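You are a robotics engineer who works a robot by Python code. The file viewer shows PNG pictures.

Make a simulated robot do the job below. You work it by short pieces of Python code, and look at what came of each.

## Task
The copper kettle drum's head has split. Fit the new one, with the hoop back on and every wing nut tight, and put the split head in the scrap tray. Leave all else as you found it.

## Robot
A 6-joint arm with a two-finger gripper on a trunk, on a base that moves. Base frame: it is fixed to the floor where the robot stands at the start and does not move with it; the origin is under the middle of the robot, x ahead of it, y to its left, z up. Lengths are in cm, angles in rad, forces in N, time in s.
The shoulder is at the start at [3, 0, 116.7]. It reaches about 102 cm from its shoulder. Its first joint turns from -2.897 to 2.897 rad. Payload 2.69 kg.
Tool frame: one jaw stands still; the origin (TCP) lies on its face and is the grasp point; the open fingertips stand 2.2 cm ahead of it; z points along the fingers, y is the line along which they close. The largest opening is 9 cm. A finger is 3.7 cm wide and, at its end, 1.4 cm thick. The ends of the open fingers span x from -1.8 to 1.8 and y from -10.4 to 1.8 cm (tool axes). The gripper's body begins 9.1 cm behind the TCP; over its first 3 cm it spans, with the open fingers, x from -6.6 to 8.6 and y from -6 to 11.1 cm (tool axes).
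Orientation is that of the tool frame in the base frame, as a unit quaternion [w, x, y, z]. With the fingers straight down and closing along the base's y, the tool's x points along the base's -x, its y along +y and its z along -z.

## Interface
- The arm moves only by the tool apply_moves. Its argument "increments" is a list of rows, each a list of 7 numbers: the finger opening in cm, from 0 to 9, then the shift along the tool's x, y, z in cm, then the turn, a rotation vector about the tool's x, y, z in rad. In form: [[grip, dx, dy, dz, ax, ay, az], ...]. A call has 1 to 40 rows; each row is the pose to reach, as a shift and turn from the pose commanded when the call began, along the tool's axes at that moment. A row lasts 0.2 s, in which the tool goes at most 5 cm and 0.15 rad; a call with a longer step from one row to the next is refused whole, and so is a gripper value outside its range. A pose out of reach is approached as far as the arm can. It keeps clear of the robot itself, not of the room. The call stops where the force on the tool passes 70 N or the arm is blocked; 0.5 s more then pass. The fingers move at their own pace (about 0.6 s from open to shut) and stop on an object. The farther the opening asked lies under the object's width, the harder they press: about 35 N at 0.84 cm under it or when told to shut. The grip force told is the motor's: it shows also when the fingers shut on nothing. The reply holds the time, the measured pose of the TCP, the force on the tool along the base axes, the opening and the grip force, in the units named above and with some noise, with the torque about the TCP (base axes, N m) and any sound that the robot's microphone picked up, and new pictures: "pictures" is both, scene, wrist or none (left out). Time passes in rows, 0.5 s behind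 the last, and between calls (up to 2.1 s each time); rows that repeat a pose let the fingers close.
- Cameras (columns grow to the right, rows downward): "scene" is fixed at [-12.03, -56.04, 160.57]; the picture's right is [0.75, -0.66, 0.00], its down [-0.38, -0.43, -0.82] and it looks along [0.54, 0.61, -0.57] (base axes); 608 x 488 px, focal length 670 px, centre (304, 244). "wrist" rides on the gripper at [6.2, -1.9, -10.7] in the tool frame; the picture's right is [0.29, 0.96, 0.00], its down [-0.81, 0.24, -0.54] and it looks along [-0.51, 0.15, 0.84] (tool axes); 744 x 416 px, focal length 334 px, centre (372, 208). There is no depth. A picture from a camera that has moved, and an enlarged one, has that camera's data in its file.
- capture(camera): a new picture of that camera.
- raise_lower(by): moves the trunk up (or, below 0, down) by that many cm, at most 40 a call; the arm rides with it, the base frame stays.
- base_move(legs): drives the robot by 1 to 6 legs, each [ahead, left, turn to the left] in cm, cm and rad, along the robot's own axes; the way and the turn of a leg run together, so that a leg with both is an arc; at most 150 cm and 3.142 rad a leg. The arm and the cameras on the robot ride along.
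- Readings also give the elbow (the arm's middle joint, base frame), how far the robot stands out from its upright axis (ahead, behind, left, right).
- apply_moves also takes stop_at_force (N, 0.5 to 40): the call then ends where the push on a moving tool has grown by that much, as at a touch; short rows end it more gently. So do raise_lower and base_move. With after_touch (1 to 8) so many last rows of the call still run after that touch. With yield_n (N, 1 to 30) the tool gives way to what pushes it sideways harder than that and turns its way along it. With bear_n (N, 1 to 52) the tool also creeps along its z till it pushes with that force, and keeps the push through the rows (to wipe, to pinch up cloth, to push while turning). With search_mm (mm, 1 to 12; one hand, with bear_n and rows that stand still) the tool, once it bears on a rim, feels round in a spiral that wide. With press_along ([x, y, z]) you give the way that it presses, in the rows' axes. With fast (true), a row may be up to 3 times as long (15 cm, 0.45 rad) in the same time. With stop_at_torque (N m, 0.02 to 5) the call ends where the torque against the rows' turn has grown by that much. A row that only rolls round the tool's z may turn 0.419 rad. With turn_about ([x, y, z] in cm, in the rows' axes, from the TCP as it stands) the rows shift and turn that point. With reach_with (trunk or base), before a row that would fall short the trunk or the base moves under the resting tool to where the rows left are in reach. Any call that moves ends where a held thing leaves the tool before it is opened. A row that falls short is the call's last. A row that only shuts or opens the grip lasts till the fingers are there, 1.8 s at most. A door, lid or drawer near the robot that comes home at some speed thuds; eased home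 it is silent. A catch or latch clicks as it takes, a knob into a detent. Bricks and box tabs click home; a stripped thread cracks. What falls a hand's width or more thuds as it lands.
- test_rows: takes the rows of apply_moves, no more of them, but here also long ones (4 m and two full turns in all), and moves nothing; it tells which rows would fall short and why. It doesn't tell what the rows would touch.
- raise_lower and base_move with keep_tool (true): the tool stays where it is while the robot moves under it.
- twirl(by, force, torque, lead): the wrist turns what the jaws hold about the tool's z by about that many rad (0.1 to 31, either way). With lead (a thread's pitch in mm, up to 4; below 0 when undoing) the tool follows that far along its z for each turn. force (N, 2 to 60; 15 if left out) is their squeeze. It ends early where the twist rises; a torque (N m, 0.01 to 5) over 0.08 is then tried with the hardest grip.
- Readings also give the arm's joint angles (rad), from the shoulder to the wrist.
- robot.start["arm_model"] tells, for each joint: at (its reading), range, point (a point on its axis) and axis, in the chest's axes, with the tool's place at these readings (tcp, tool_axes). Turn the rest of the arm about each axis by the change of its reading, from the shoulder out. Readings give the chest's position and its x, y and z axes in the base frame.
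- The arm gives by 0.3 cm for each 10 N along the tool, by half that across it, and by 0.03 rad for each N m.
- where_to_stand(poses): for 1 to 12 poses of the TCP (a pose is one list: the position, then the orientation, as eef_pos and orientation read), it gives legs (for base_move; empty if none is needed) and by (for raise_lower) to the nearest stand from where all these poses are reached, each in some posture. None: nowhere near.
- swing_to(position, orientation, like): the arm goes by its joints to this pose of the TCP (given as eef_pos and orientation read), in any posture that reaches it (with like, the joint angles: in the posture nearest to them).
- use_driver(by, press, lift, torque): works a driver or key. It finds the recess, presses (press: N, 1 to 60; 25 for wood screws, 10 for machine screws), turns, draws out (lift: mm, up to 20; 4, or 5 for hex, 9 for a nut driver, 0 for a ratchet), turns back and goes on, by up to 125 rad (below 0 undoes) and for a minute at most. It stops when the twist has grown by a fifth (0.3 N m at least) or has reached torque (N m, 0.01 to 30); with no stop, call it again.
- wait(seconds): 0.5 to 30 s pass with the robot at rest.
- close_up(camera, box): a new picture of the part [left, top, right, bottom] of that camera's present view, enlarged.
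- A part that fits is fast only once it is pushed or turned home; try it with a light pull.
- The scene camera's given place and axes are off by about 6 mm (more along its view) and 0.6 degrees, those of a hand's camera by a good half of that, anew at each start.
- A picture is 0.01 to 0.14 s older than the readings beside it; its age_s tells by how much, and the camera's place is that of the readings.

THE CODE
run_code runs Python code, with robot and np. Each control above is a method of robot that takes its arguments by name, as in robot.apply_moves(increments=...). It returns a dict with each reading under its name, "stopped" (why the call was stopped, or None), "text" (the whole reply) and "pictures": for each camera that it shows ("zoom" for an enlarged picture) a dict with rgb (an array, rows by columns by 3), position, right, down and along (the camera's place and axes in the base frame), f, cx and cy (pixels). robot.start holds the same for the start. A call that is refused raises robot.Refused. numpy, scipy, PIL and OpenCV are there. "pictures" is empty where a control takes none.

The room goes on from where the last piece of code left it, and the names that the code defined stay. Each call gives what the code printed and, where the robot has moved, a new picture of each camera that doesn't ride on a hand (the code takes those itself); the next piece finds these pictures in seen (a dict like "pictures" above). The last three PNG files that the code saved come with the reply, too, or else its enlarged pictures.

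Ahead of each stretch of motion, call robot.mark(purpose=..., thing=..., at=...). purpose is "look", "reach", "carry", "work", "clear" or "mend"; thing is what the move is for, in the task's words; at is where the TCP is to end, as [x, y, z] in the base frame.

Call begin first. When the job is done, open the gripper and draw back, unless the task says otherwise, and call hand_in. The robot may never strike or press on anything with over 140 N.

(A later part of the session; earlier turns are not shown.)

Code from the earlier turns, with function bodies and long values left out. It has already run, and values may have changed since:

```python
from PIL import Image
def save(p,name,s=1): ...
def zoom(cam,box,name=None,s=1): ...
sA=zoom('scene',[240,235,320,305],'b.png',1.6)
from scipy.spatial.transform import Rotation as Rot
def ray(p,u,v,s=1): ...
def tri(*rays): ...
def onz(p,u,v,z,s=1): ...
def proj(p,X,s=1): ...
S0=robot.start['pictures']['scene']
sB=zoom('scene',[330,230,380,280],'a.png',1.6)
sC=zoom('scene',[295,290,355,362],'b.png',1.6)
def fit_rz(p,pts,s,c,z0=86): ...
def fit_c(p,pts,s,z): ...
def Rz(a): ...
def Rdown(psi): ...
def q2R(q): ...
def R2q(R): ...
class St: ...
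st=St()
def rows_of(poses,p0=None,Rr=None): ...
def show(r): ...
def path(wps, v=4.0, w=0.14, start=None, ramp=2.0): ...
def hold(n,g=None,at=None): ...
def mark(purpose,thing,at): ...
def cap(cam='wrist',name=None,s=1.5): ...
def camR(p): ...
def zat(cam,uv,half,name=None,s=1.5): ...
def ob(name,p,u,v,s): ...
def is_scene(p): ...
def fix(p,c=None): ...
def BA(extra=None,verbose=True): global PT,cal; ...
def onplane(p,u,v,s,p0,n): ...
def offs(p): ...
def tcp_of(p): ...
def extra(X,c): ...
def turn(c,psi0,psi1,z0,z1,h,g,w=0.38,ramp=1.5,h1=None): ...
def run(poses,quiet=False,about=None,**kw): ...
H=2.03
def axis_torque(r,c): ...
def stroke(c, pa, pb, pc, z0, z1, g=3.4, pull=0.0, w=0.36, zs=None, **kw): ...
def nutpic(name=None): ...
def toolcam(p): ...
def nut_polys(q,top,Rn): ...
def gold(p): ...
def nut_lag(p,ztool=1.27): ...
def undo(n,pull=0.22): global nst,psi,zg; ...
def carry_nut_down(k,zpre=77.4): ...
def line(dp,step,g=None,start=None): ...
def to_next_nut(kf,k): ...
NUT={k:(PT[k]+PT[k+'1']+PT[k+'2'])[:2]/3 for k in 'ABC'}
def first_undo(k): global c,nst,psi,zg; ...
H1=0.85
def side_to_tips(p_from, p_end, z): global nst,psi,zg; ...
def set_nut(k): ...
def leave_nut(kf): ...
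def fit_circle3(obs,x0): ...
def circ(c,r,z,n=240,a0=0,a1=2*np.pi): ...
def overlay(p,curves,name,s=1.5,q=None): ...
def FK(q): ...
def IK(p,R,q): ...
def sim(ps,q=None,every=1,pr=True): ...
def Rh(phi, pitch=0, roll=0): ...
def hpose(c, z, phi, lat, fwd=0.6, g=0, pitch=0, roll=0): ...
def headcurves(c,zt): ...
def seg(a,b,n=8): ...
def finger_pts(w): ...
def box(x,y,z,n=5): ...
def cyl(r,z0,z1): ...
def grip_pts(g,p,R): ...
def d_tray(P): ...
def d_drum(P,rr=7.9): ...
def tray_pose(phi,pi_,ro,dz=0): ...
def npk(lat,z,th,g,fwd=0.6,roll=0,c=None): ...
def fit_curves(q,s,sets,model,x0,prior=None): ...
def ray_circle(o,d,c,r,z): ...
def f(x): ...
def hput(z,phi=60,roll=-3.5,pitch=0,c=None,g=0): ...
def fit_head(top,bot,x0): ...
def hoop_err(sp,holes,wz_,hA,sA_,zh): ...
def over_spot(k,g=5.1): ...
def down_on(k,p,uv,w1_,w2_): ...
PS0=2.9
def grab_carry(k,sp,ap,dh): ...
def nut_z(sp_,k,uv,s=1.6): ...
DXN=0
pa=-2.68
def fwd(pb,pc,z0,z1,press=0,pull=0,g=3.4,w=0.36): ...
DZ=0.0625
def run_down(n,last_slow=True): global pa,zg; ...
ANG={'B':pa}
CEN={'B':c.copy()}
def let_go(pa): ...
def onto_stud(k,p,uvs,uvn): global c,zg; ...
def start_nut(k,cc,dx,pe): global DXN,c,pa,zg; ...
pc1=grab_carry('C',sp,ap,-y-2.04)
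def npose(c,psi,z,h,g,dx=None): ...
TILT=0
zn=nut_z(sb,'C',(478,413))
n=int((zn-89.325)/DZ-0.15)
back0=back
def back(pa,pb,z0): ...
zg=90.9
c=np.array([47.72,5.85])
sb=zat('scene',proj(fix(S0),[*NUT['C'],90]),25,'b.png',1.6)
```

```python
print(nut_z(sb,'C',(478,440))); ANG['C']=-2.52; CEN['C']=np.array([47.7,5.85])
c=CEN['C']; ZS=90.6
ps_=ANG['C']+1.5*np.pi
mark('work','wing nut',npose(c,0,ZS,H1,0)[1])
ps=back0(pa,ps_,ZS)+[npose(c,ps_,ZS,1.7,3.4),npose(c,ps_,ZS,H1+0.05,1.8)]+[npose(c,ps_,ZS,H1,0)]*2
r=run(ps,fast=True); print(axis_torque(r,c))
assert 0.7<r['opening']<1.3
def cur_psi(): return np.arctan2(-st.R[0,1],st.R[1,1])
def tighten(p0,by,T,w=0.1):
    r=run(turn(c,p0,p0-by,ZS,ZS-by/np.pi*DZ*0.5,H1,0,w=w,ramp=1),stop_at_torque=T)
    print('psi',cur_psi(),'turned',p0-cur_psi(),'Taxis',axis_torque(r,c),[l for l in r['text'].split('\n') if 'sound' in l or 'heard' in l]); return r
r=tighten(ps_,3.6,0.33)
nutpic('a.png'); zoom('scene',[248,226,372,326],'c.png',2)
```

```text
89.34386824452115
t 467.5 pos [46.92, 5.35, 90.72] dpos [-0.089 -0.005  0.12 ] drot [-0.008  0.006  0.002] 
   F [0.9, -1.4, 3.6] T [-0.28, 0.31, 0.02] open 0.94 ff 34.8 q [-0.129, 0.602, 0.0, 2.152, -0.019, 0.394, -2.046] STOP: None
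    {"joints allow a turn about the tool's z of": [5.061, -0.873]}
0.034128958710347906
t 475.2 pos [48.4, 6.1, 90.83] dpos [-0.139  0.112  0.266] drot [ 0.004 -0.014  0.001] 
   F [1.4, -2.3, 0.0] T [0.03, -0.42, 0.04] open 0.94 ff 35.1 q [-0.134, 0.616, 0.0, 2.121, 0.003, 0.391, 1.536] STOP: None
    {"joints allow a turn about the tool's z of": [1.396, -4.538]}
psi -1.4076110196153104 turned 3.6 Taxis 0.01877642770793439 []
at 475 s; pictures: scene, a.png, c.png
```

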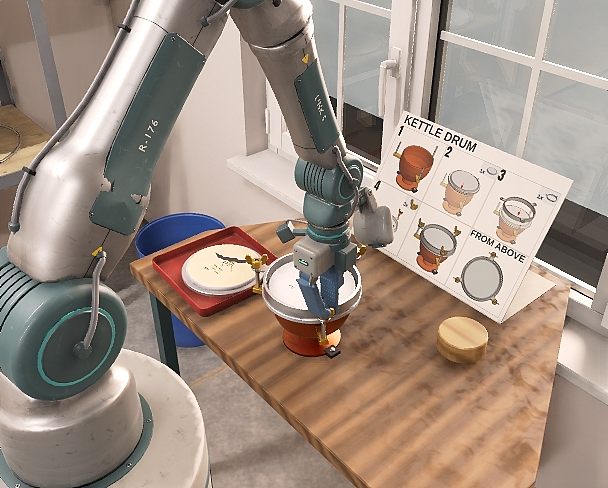

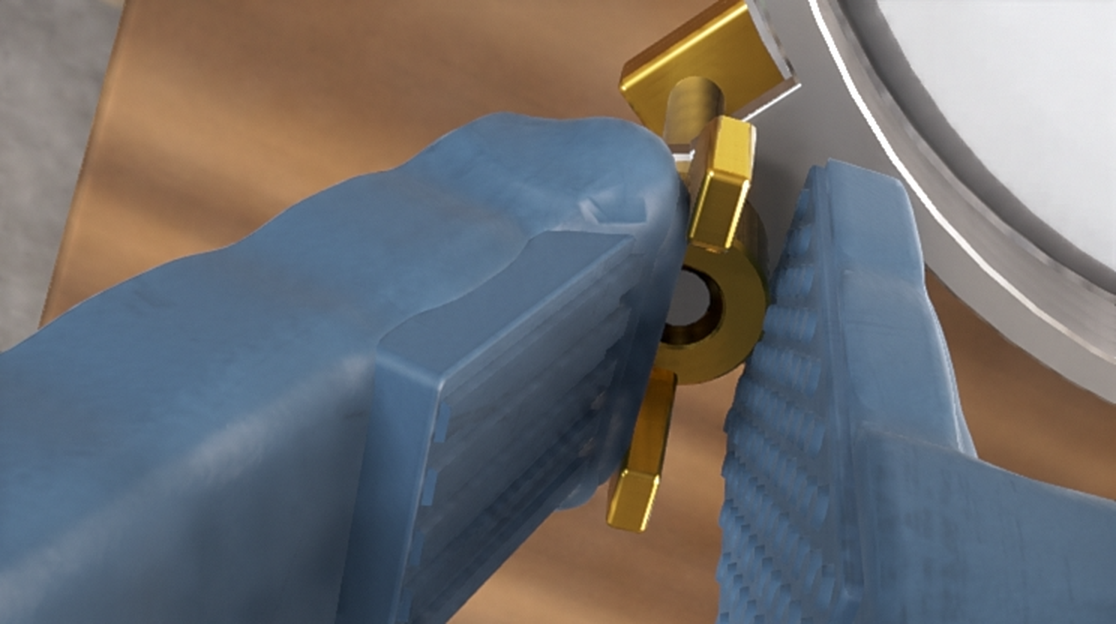

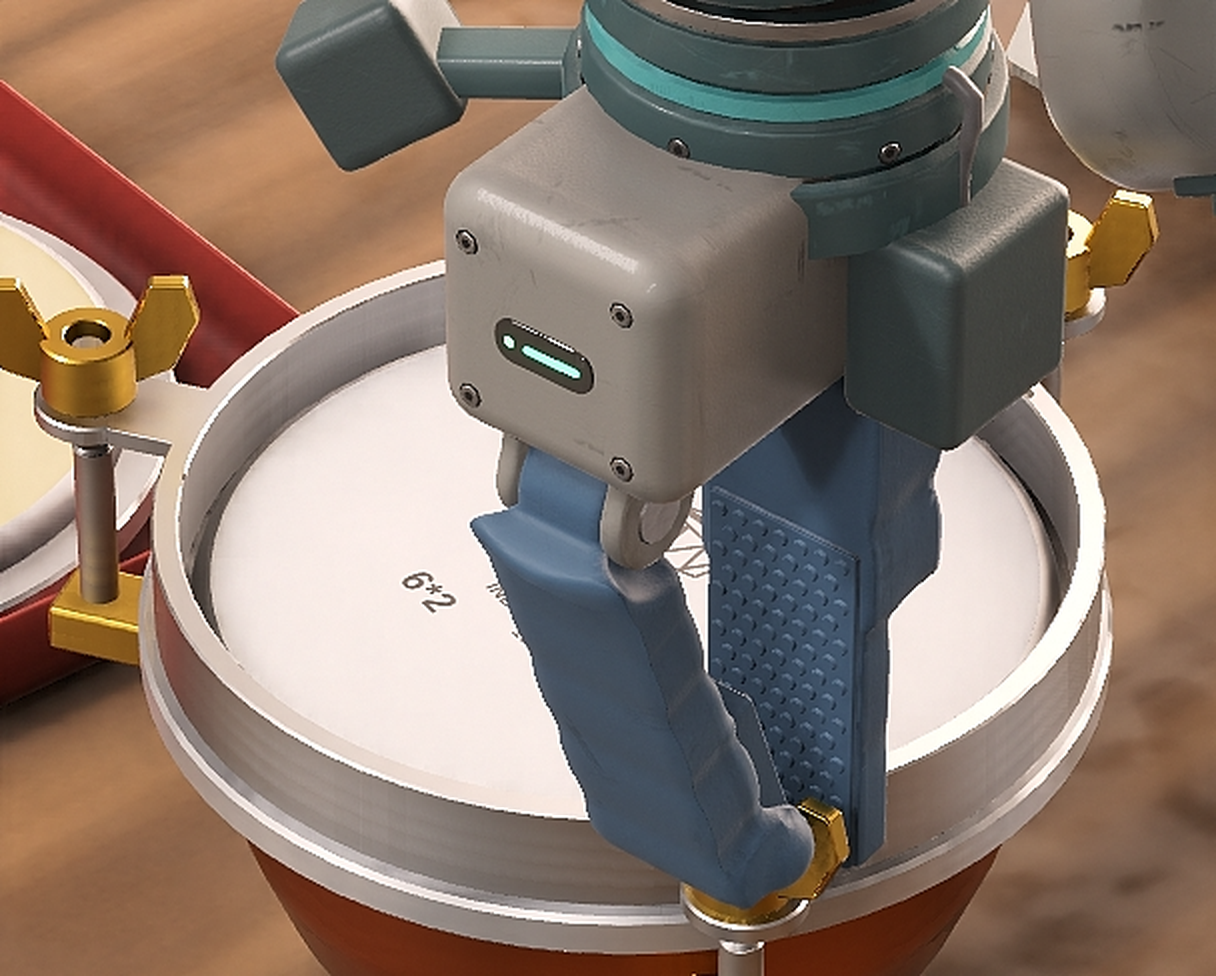

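```python
ZS=90.53
r=tighten(cur_psi(),1.38,0.33)
nutpic('a.png'); sb=zat('scene',proj(fix(S0),[*NUT['C'],90]),25,'b.png',1.6)
```

```text
t 478.5 pos [47.82, 5.29, 90.62] dpos [-0.175  0.237  0.104] drot [-0.008 -0.003  0.004] 
   F [-1.6, -0.9, 0.3] T [-0.37, -0.16, 0.12] open 0.94 ff 35.3 q [-0.119, 0.611, 0.0, 2.131, -0.017, 0.393, 2.918] STOP: None
    {"joints allow a turn about the tool's z of": [0.0, -5.934]}
psi -2.7876110196153103 turned 1.38 Taxis 0.10459144013442563 []
at 478 s; pictures: scene, a.png, b.png
```

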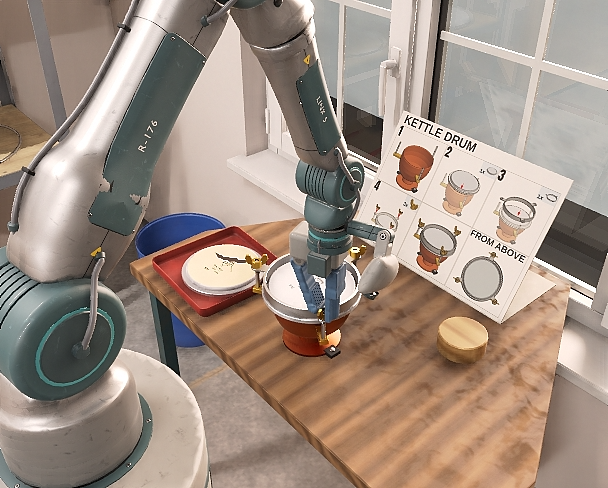

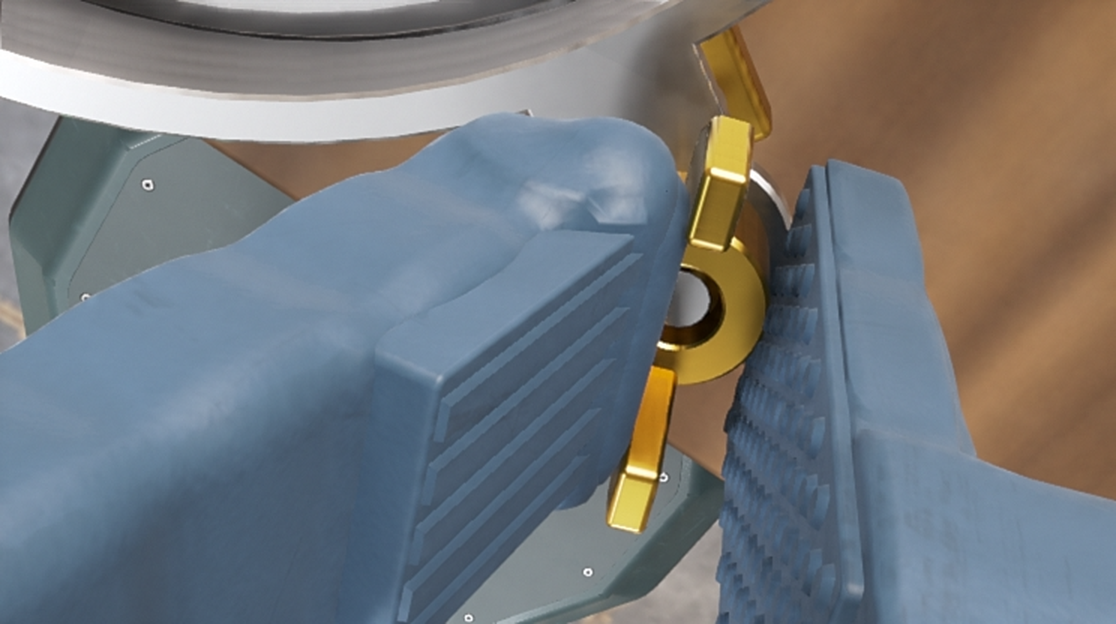

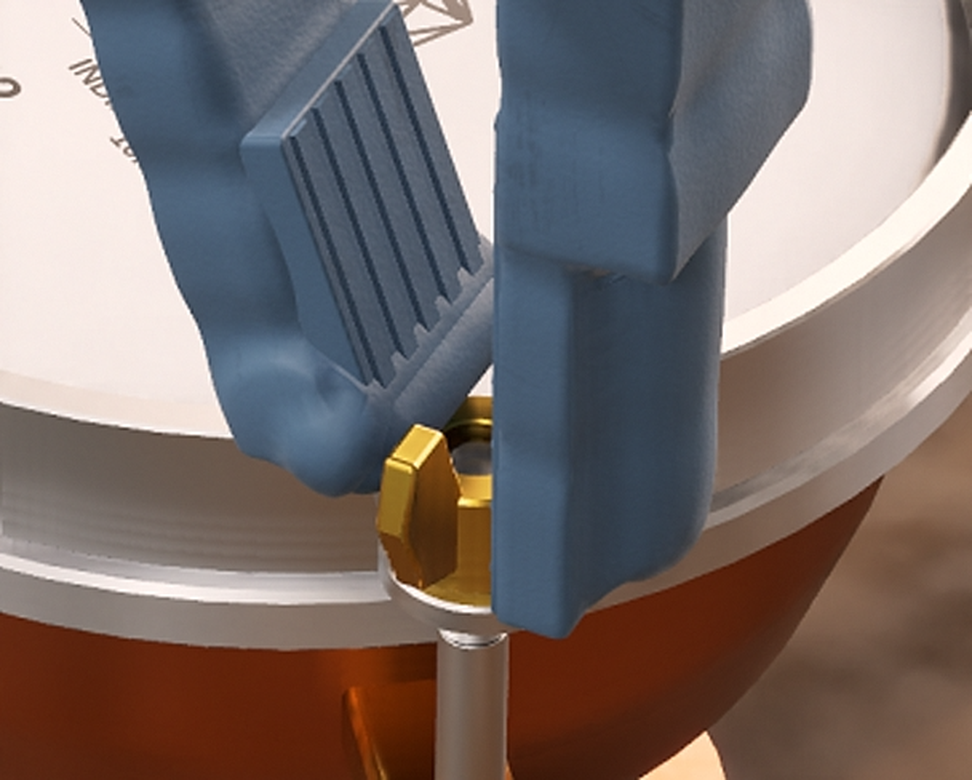

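```python
def regrip_side():
    p0=cur_psi(); p1=p0+np.pi
    ps=[npose(c,p0,ZS,H1,5.1),npose(c,p0,ZS,1.6,5.1),npose(c,p0,ZS,2.55,5.1)]+turn(c,p0,p1,ZS,ZS,2.55,5.1,w=0.43,ramp=1.5)
    ps+=[npose(c,p1,ZS,1.7,3.4),npose(c,p1,ZS,H1+0.05,1.8)]+[npose(c,p1,ZS,H1,0)]*2
    r=run(ps,fast=True); print(axis_torque(r,c)); assert 0.7<r['opening']<1.4
    return r
ZS=90.5
r=regrip_side(); T0=axis_torque(r,c)
r=tighten(cur_psi(),1.6,max(0.15,0.36-T0),w=0.06)
nutpic('a.png'); sb=zat('scene',proj(fix(S0),[*NUT['C'],90]),25,'b.png',1.6)
```

```text
t 482.4 pos [47.35, 6.89, 90.63] dpos [-0.055  0.243  0.13 ] drot [0.01  0.002 0.002] 
   F [1.2, -1.7, 0.7] T [0.39, 0.06, 0.02] open 0.94 ff 35.8 q [-0.147, 0.609, 0.0, 2.14, 0.028, 0.389, -0.236] STOP: None
    {"joints allow a turn about the tool's z of": [3.142, -2.793]}
0.015441280579613722
t 485.5 pos [47.5, 6.85, 90.67] dpos [-0.087  0.013  0.143] drot [ 0.001 -0.002 -0.004] 
   F [2.2, -2.2, 0.4] T [0.35, -0.03, 0.05] open 0.94 ff 35.5 q [-0.143, 0.611, 0.0, 2.136, 0.044, 0.386, 0.084] STOP: stopped in row 8: the torque grew by the amount asked; the commanded pose is now the measured one
    {"joints allow a turn about the tool's z of": [2.793, -3.142], 'stopped in row 8': 'the torque grew by the amount asked; the commanded pose is now the measured one'}
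psi 0.021806318685086805 turned 0.33217531528939603 Taxis 0.030770774420502568 []
at 485 s; pictures: scene, a.png, b.png
```

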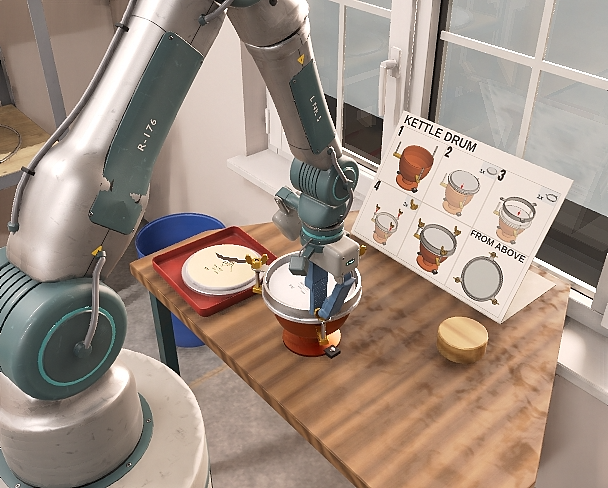

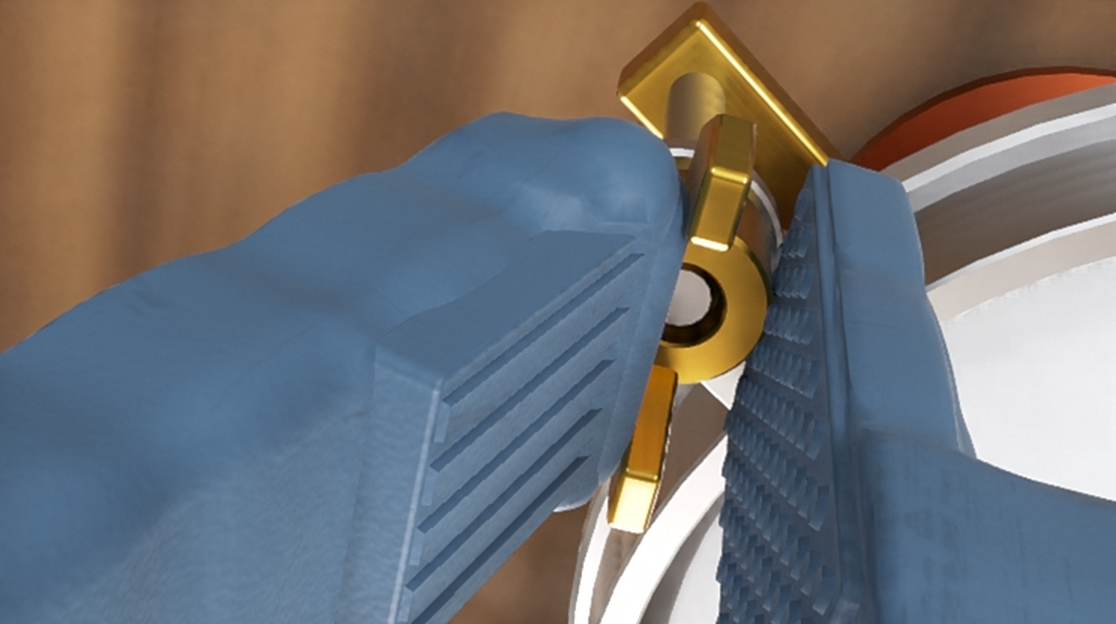

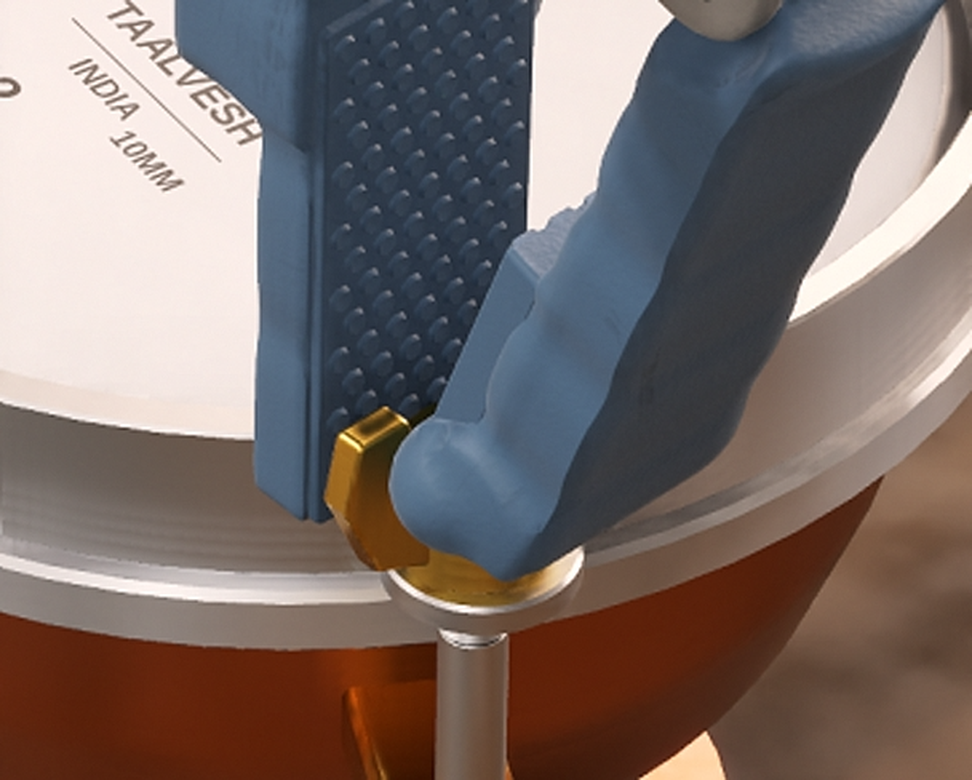

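```python
r=tighten(cur_psi(),0.32,0.8,w=0.06)
nutpic('a.png'); zoom('scene',[248,226,372,326],'c.png',2)
```

```text
t 487.1 pos [47.89, 6.78, 90.76] dpos [-0.06   0.118  0.263] drot [-0.004  0.001  0.005] 
   F [-2.6, 0.3, 3.7] T [0.41, 0.02, 0.42] open 1.1 ff 35.0 q [-0.15, 0.618, 0.0, 2.119, -0.005, 0.405, 0.447] STOP: None
    {"joints allow a turn about the tool's z of": [2.443, -3.491]}
psi -0.2981936813149132 turned 0.32 Taxis 0.44187387393340744 []
at 487 s; pictures: scene, a.png, c.png
```

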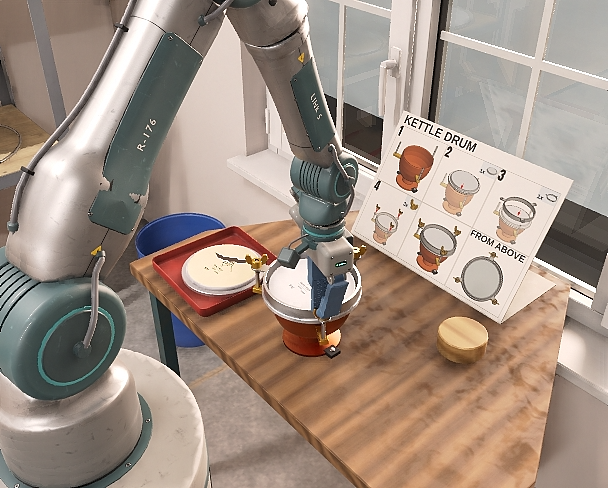

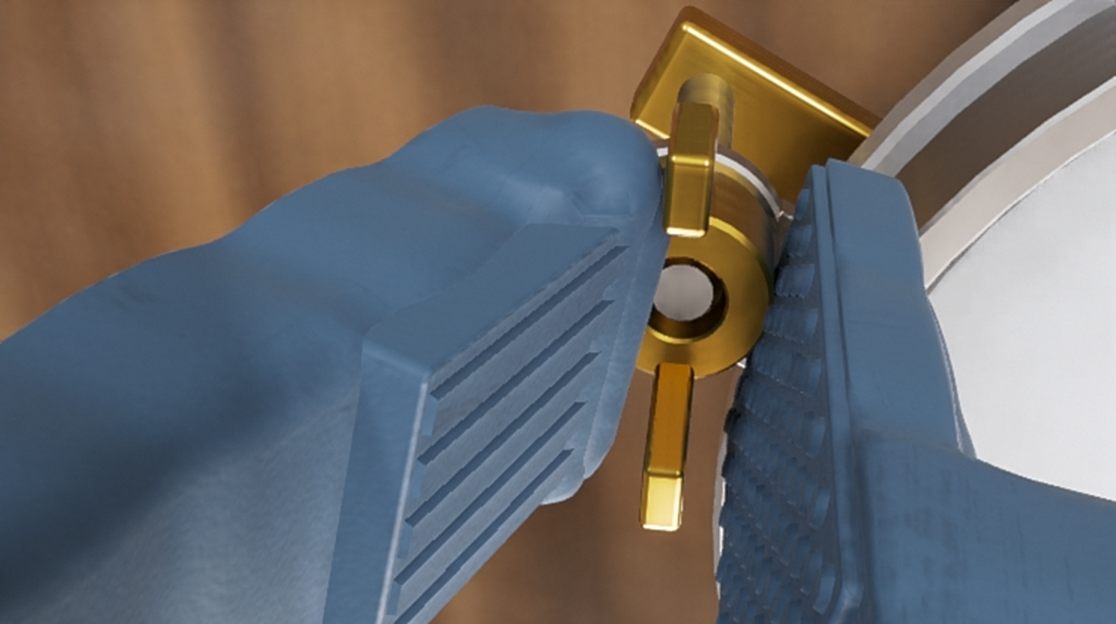

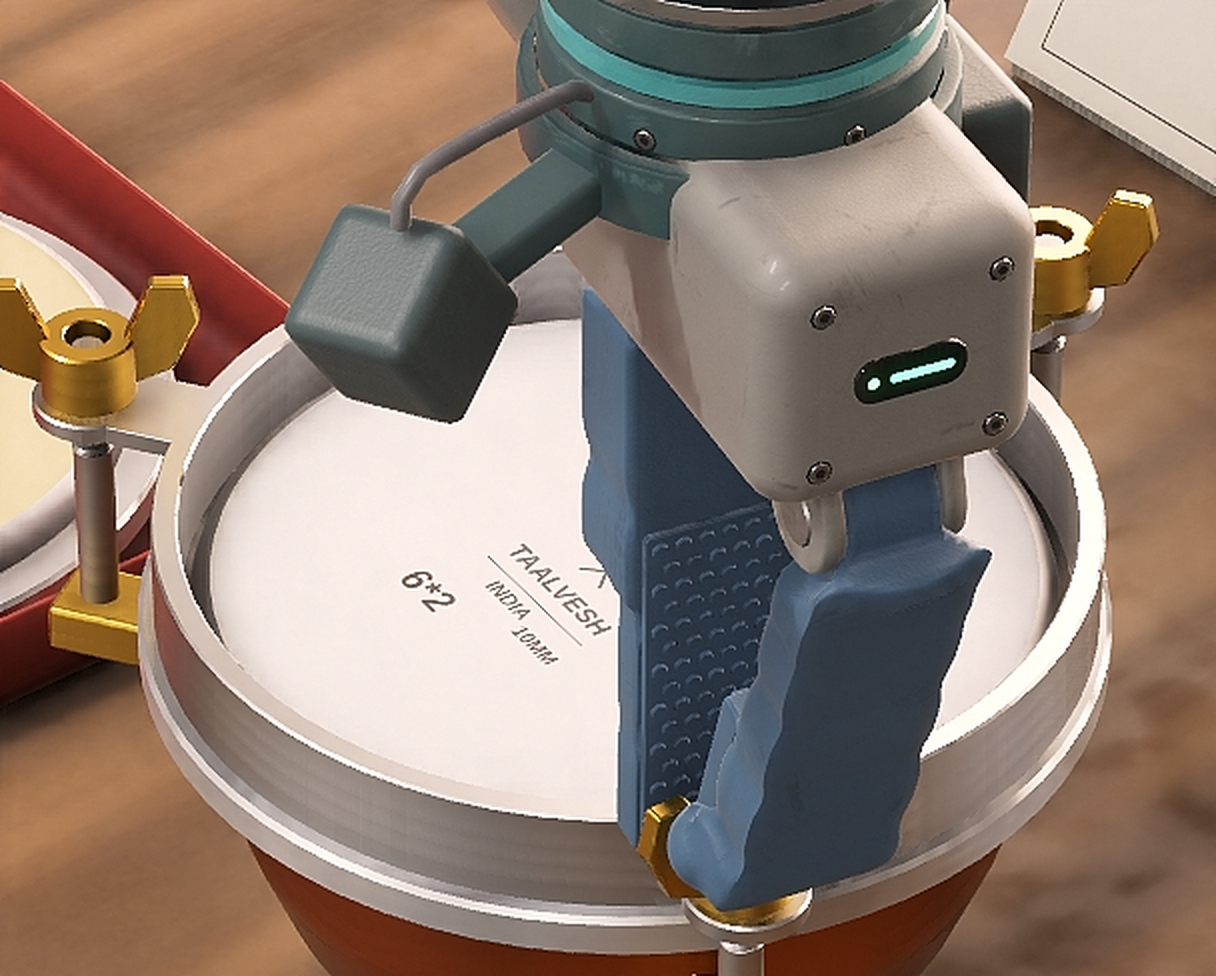

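```python
def pair(p0,box,crop,name,s=3):
    p1=zoom('scene',box); a=np.asarray(p0['rgb']).astype(np.uint8); b=np.asarray(p1['rgb']).astype(np.uint8)
    x0,y0,x1,y1=crop; im=np.concatenate([a[y0:y1,x0:x1],b[y0:y1,x0:x1]],1)
    im=np.array(Image.fromarray(im).resize((im.shape[1]*s,im.shape[0]*s),Image.LANCZOS))
    im[::60,::4]=(0,0,255)
    Image.fromarray(im).save(name); return p1
pair(sA,[240,235,320,305],(70,90,250,320),'a.png')
pair(sB,[330,230,380,280],(190,90,410,350),'b.png')
pair(sC,[295,290,355,362],(190,40,380,270),'c.png')
```

```text
at 487 s; pictures: a.png, b.png, c.png
```

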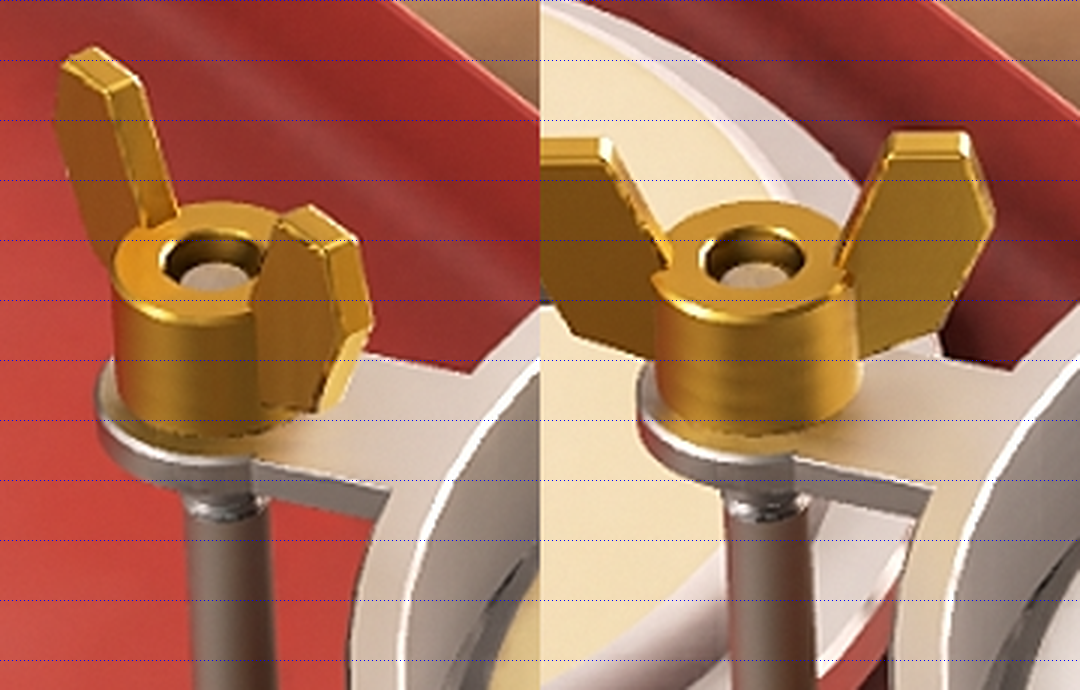

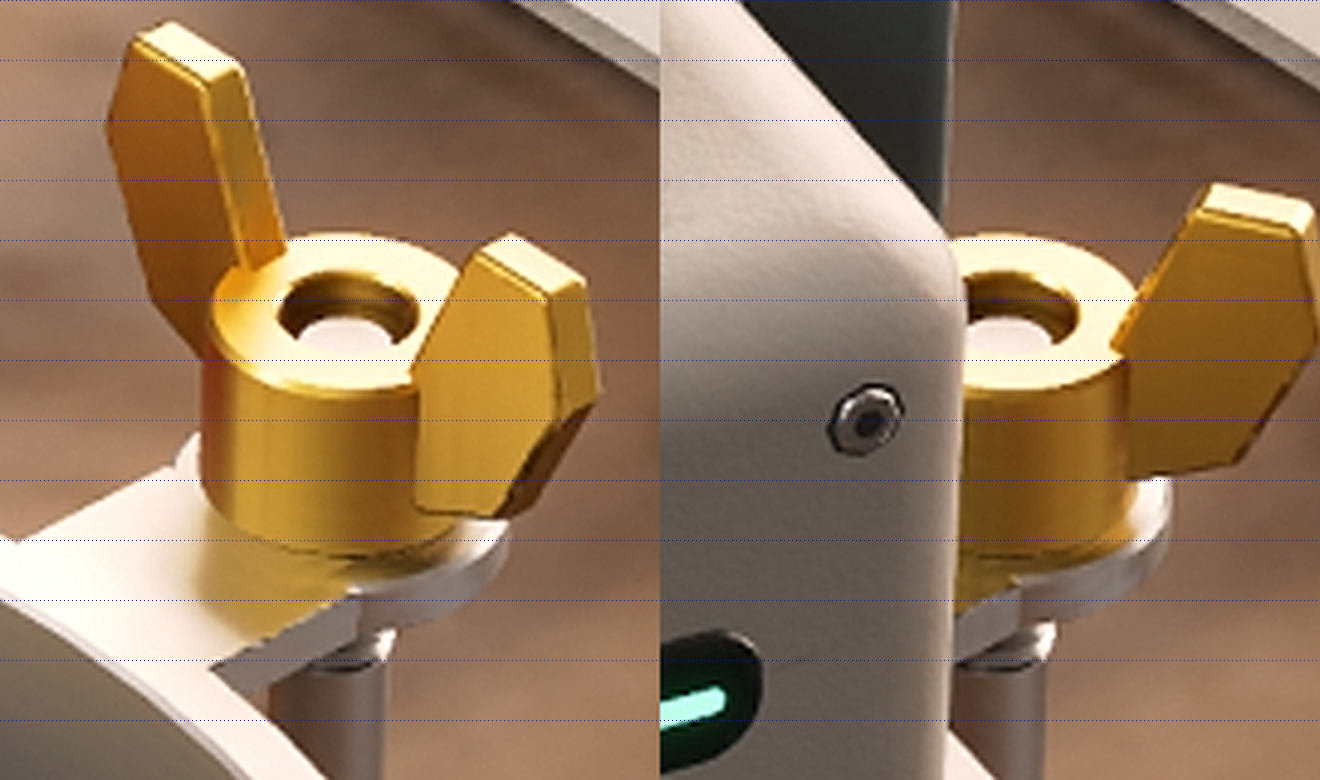

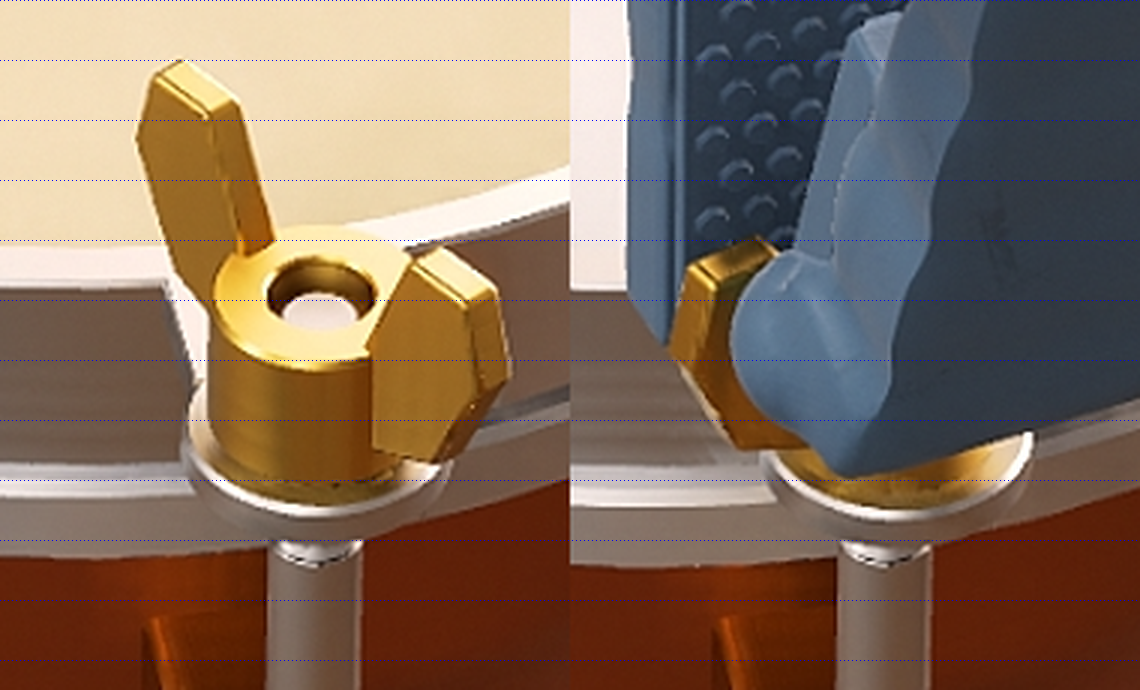

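```python
def wing_angle(p,a,b):
    q=fix(p); d=onz(q,*a,90.45,1.5)-onz(q,*b,90.45,1.5); return np.arctan2(d[1],d[0])
p=nutpic(); print(wing_angle(p,(662,502),(688,200)))
ZS=90.45
r=tighten(cur_psi(),0.25,0.3,w=0.06)
p=nutpic('a.png')
```

```text
-0.11258043292695684
t 488.6 pos [48.08, 6.43, 90.67] dpos [-0.063 -0.145  0.222] drot [0.    0.    0.014] 
   F [-1.5, -0.4, 6.4] T [0.4, 0.05, 0.55] open 1.25 ff 35.0 q [-0.145, 0.62, 0.0, 2.114, 0.0, 0.408, 0.681] STOP: None
    {"joints allow a turn about the tool's z of": [2.269, -3.665]}
psi -0.5481936813149131 turned 0.2499999999999999 Taxis 0.5591098097815641 []
at 489 s; pictures: scene, a.png
```

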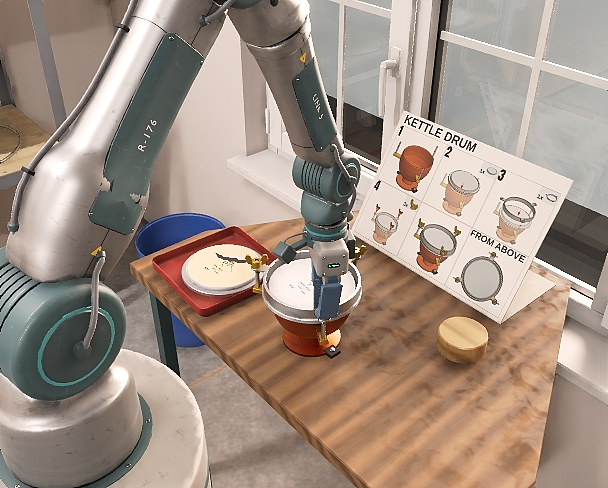

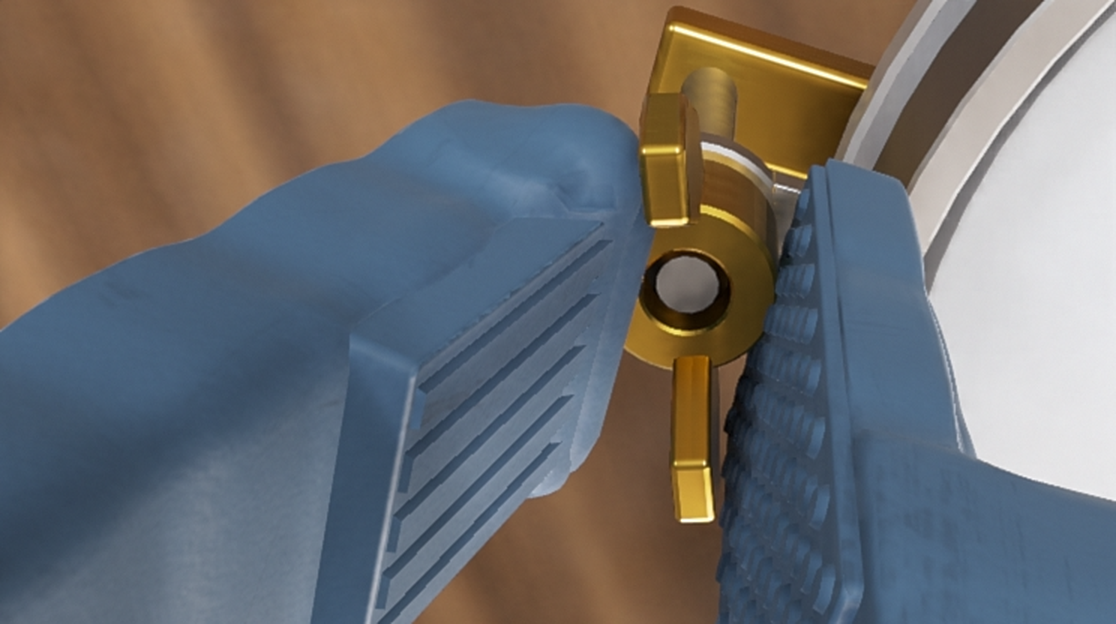

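```python
print(wing_angle(p,(694,492),(667,190)))
r=tighten(cur_psi(),0.1,0.15,w=0.06)
p=nutpic('a.png'); pC=p
def leave_side():
    p0=cur_psi(); z=st.p[2]; mark('clear','wing nut',npose(c,p0+0.1,93.5,1.5,0)[1])
    return [npose(c,p0+0.03,z,H1,3.2),npose(c,p0+0.06,z+0.1,1.2,3.2),npose(c,p0+0.08,z+0.6,1.5,3.2),npose(c,p0+0.1,z+2.0,1.5,3.2),npose(c,p0+0.12,93.8,1.5,3.2)]
def goto_side(k,pt):
    global c
    run(leave_side(),quiet=True); p0=cur_psi(); c0=c.copy(); c=CEN[k]
    mark('reach','wing nut',npose(c,pt,90.5,H1,0)[1])
    r=run(path([npose((c0+c)/2,(p0+pt)/2,95.5,1.5,3.2),npose(c,pt,93.8,1.5,3.2)]))
    return nutpic('b.png')
p=goto_side('B',ANG['B']+1.5*np.pi)
pair(sC,[295,290,355,362],(190,40,380,270),'c.png')
```

```text
-0.1991238073478246
t 489.6 pos [48.12, 6.51, 90.63] dpos [-0.093 -0.018  0.181] drot [-0.004  0.001  0.014] 
   F [-3.7, -3.1, 5.9] T [0.33, 0.05, 0.61] open 1.28 ff 35.3 q [-0.145, 0.621, 0.0, 2.108, -0.005, 0.412, 0.784] STOP: None
    {"joints allow a turn about the tool's z of": [2.094, -3.84]}
psi -0.6481936813149131 turned 0.09999999999999998 Taxis 0.6191624294713576 []
t 497.0 pos [62.34, 14.04, 93.75] dpos [-0.109 -0.063 -0.05 ] drot [-0.013  0.001 -0.005] 
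   F [0.7, 0.7, -0.7] T [-0.02, -0.01, -0.01] open 3.26 ff 0.0 q [-0.237, 0.801, 0.0, 1.574, -0.017, 0.766, -1.838] STOP: None
    {"joints allow a turn about the tool's z of": [4.712, -1.047]}
at 497 s; pictures: scene, a.png, b.png, c.png
```

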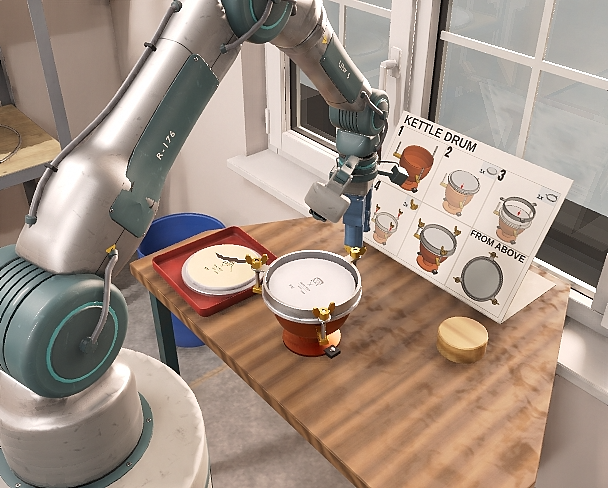

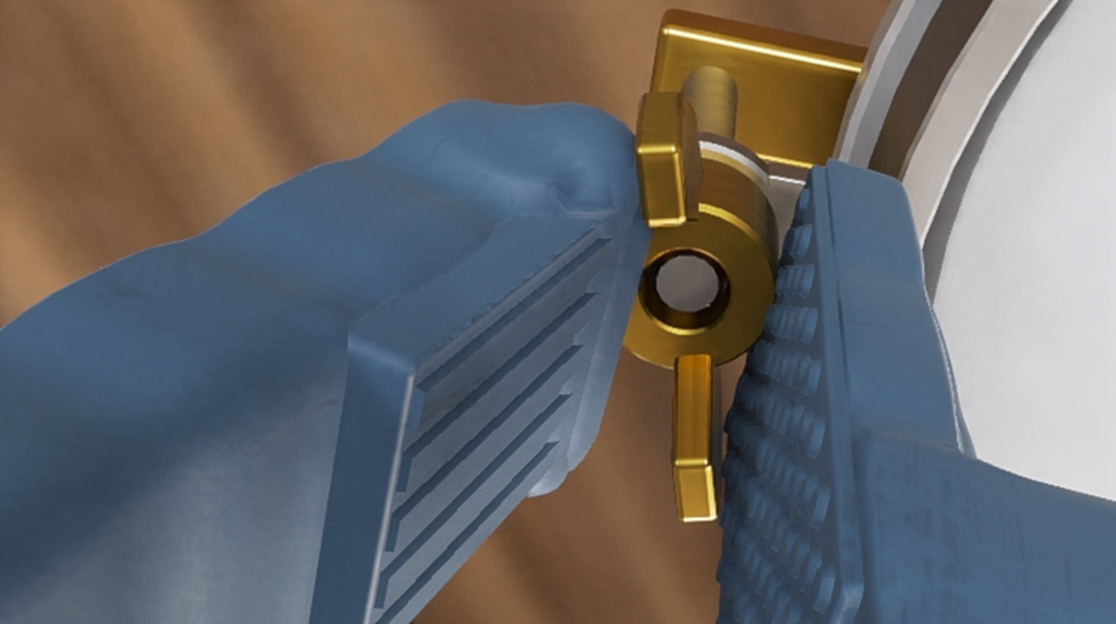

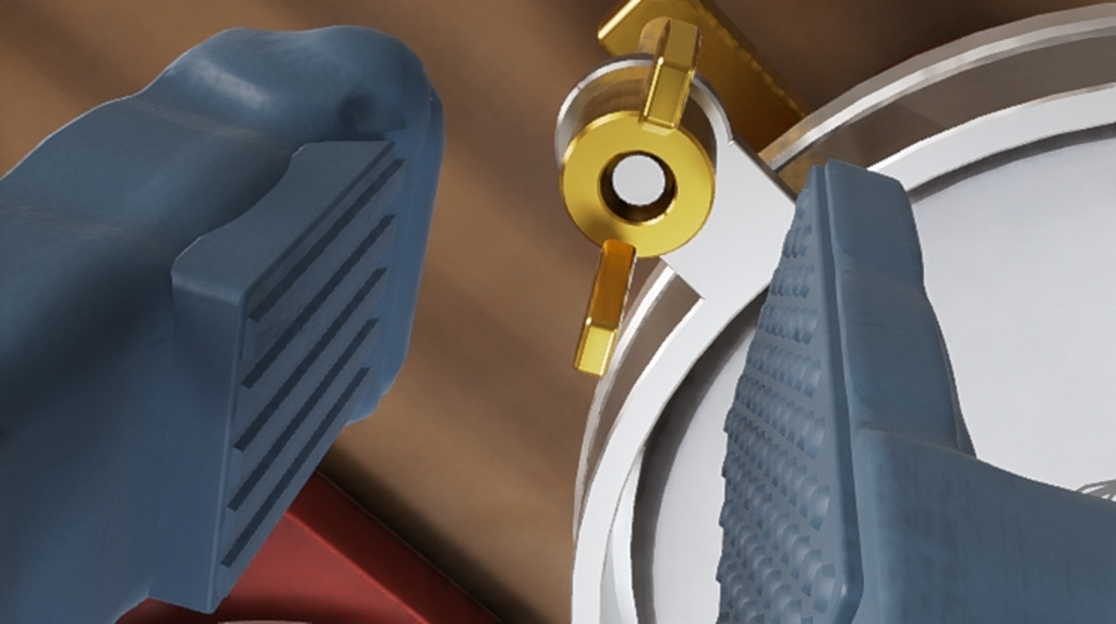

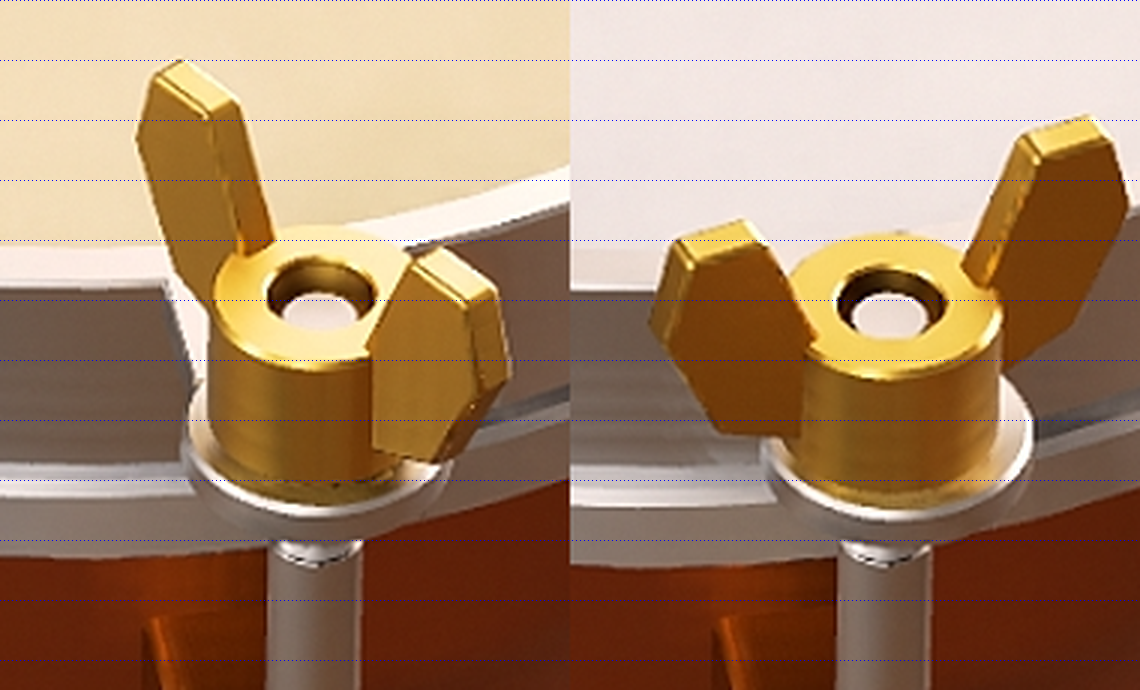

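```python
def side_tighten(pt,by=3.7):
    global ZS
    t,R=tcp_of(cap()); e=Rot.from_matrix(R@st.R.T).magnitude(); print('sync',t-st.p,e)
    if e>0.007 or np.linalg.norm(t-st.p)>0.25: st.p,st.R=t,R
    ZS=90.56
    r=run(path([npose(c,pt,ZS,1.3,3.2)],v=1.3,ramp=1.5)+[npose(c,pt,ZS,H1,1.8)]+[npose(c,pt,ZS,H1,0)]*2)
    assert not r['stopped'] and 0.7<r['opening']<1.5 and np.linalg.norm(r['contact_force'])<14
    T0=axis_torque(r,c); print('T0',T0)
    mark('work','wing nut',npose(c,pt-2,ZS,H1,0)[1])
    return tighten(pt,by,0.58-T0,w=0.1)
r=side_tighten(ANG['B']+1.5*np.pi)
pB_=nutpic('a.png'); pair(sB,[330,230,380,280],(190,90,410,350),'b.png'); zoom('scene',[248,226,372,326],'c.png',2)
```

```text
sync [ 0.092 -0.073 -0.19 ] 0.015003150676638398
t 499.1 pos [62.87, 14.23, 90.74] dpos [-0.143 -0.196  0.18 ] drot [-0.004  0.009 -0.01 ] 
   F [3.0, 2.9, -0.4] T [-0.21, 0.34, -0.09] open 0.93 ff 34.5 q [-0.236, 0.862, 0.0, 1.548, -0.002, 0.737, -1.847] STOP: None
    {'mean force': [1.71, 2.03, 0.2], "joints allow a turn about the tool's z of": [4.887, -1.047]}
T0 -0.0977183131060912
t 507.4 pos [64.36, 15.09, 90.81] dpos [-0.117  0.023 -0.08 ] drot [ 0.001 -0.    -0.001] 
   F [-1.1, -4.2, 1.3] T [0.1, -0.33, 0.57] open 1.32 ff 34.6 q [-0.239, 0.885, 0.0, 1.499, 0.009, 0.742, 1.415] STOP: stopped in row 35: the torque grew by the amount asked; the commanded pose is now the measured one
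    {"joints allow a turn about the tool's z of": [1.571, -4.363], 'stopped in row 35': 'the torque grew by the amount asked; the commanded pose is now the measured one'}
psi -1.182344050165113 turned 3.2747330305498026 Taxis 0.5418720183089087 []
at 507 s; pictures: scene, a.png, b.png, c.png
```

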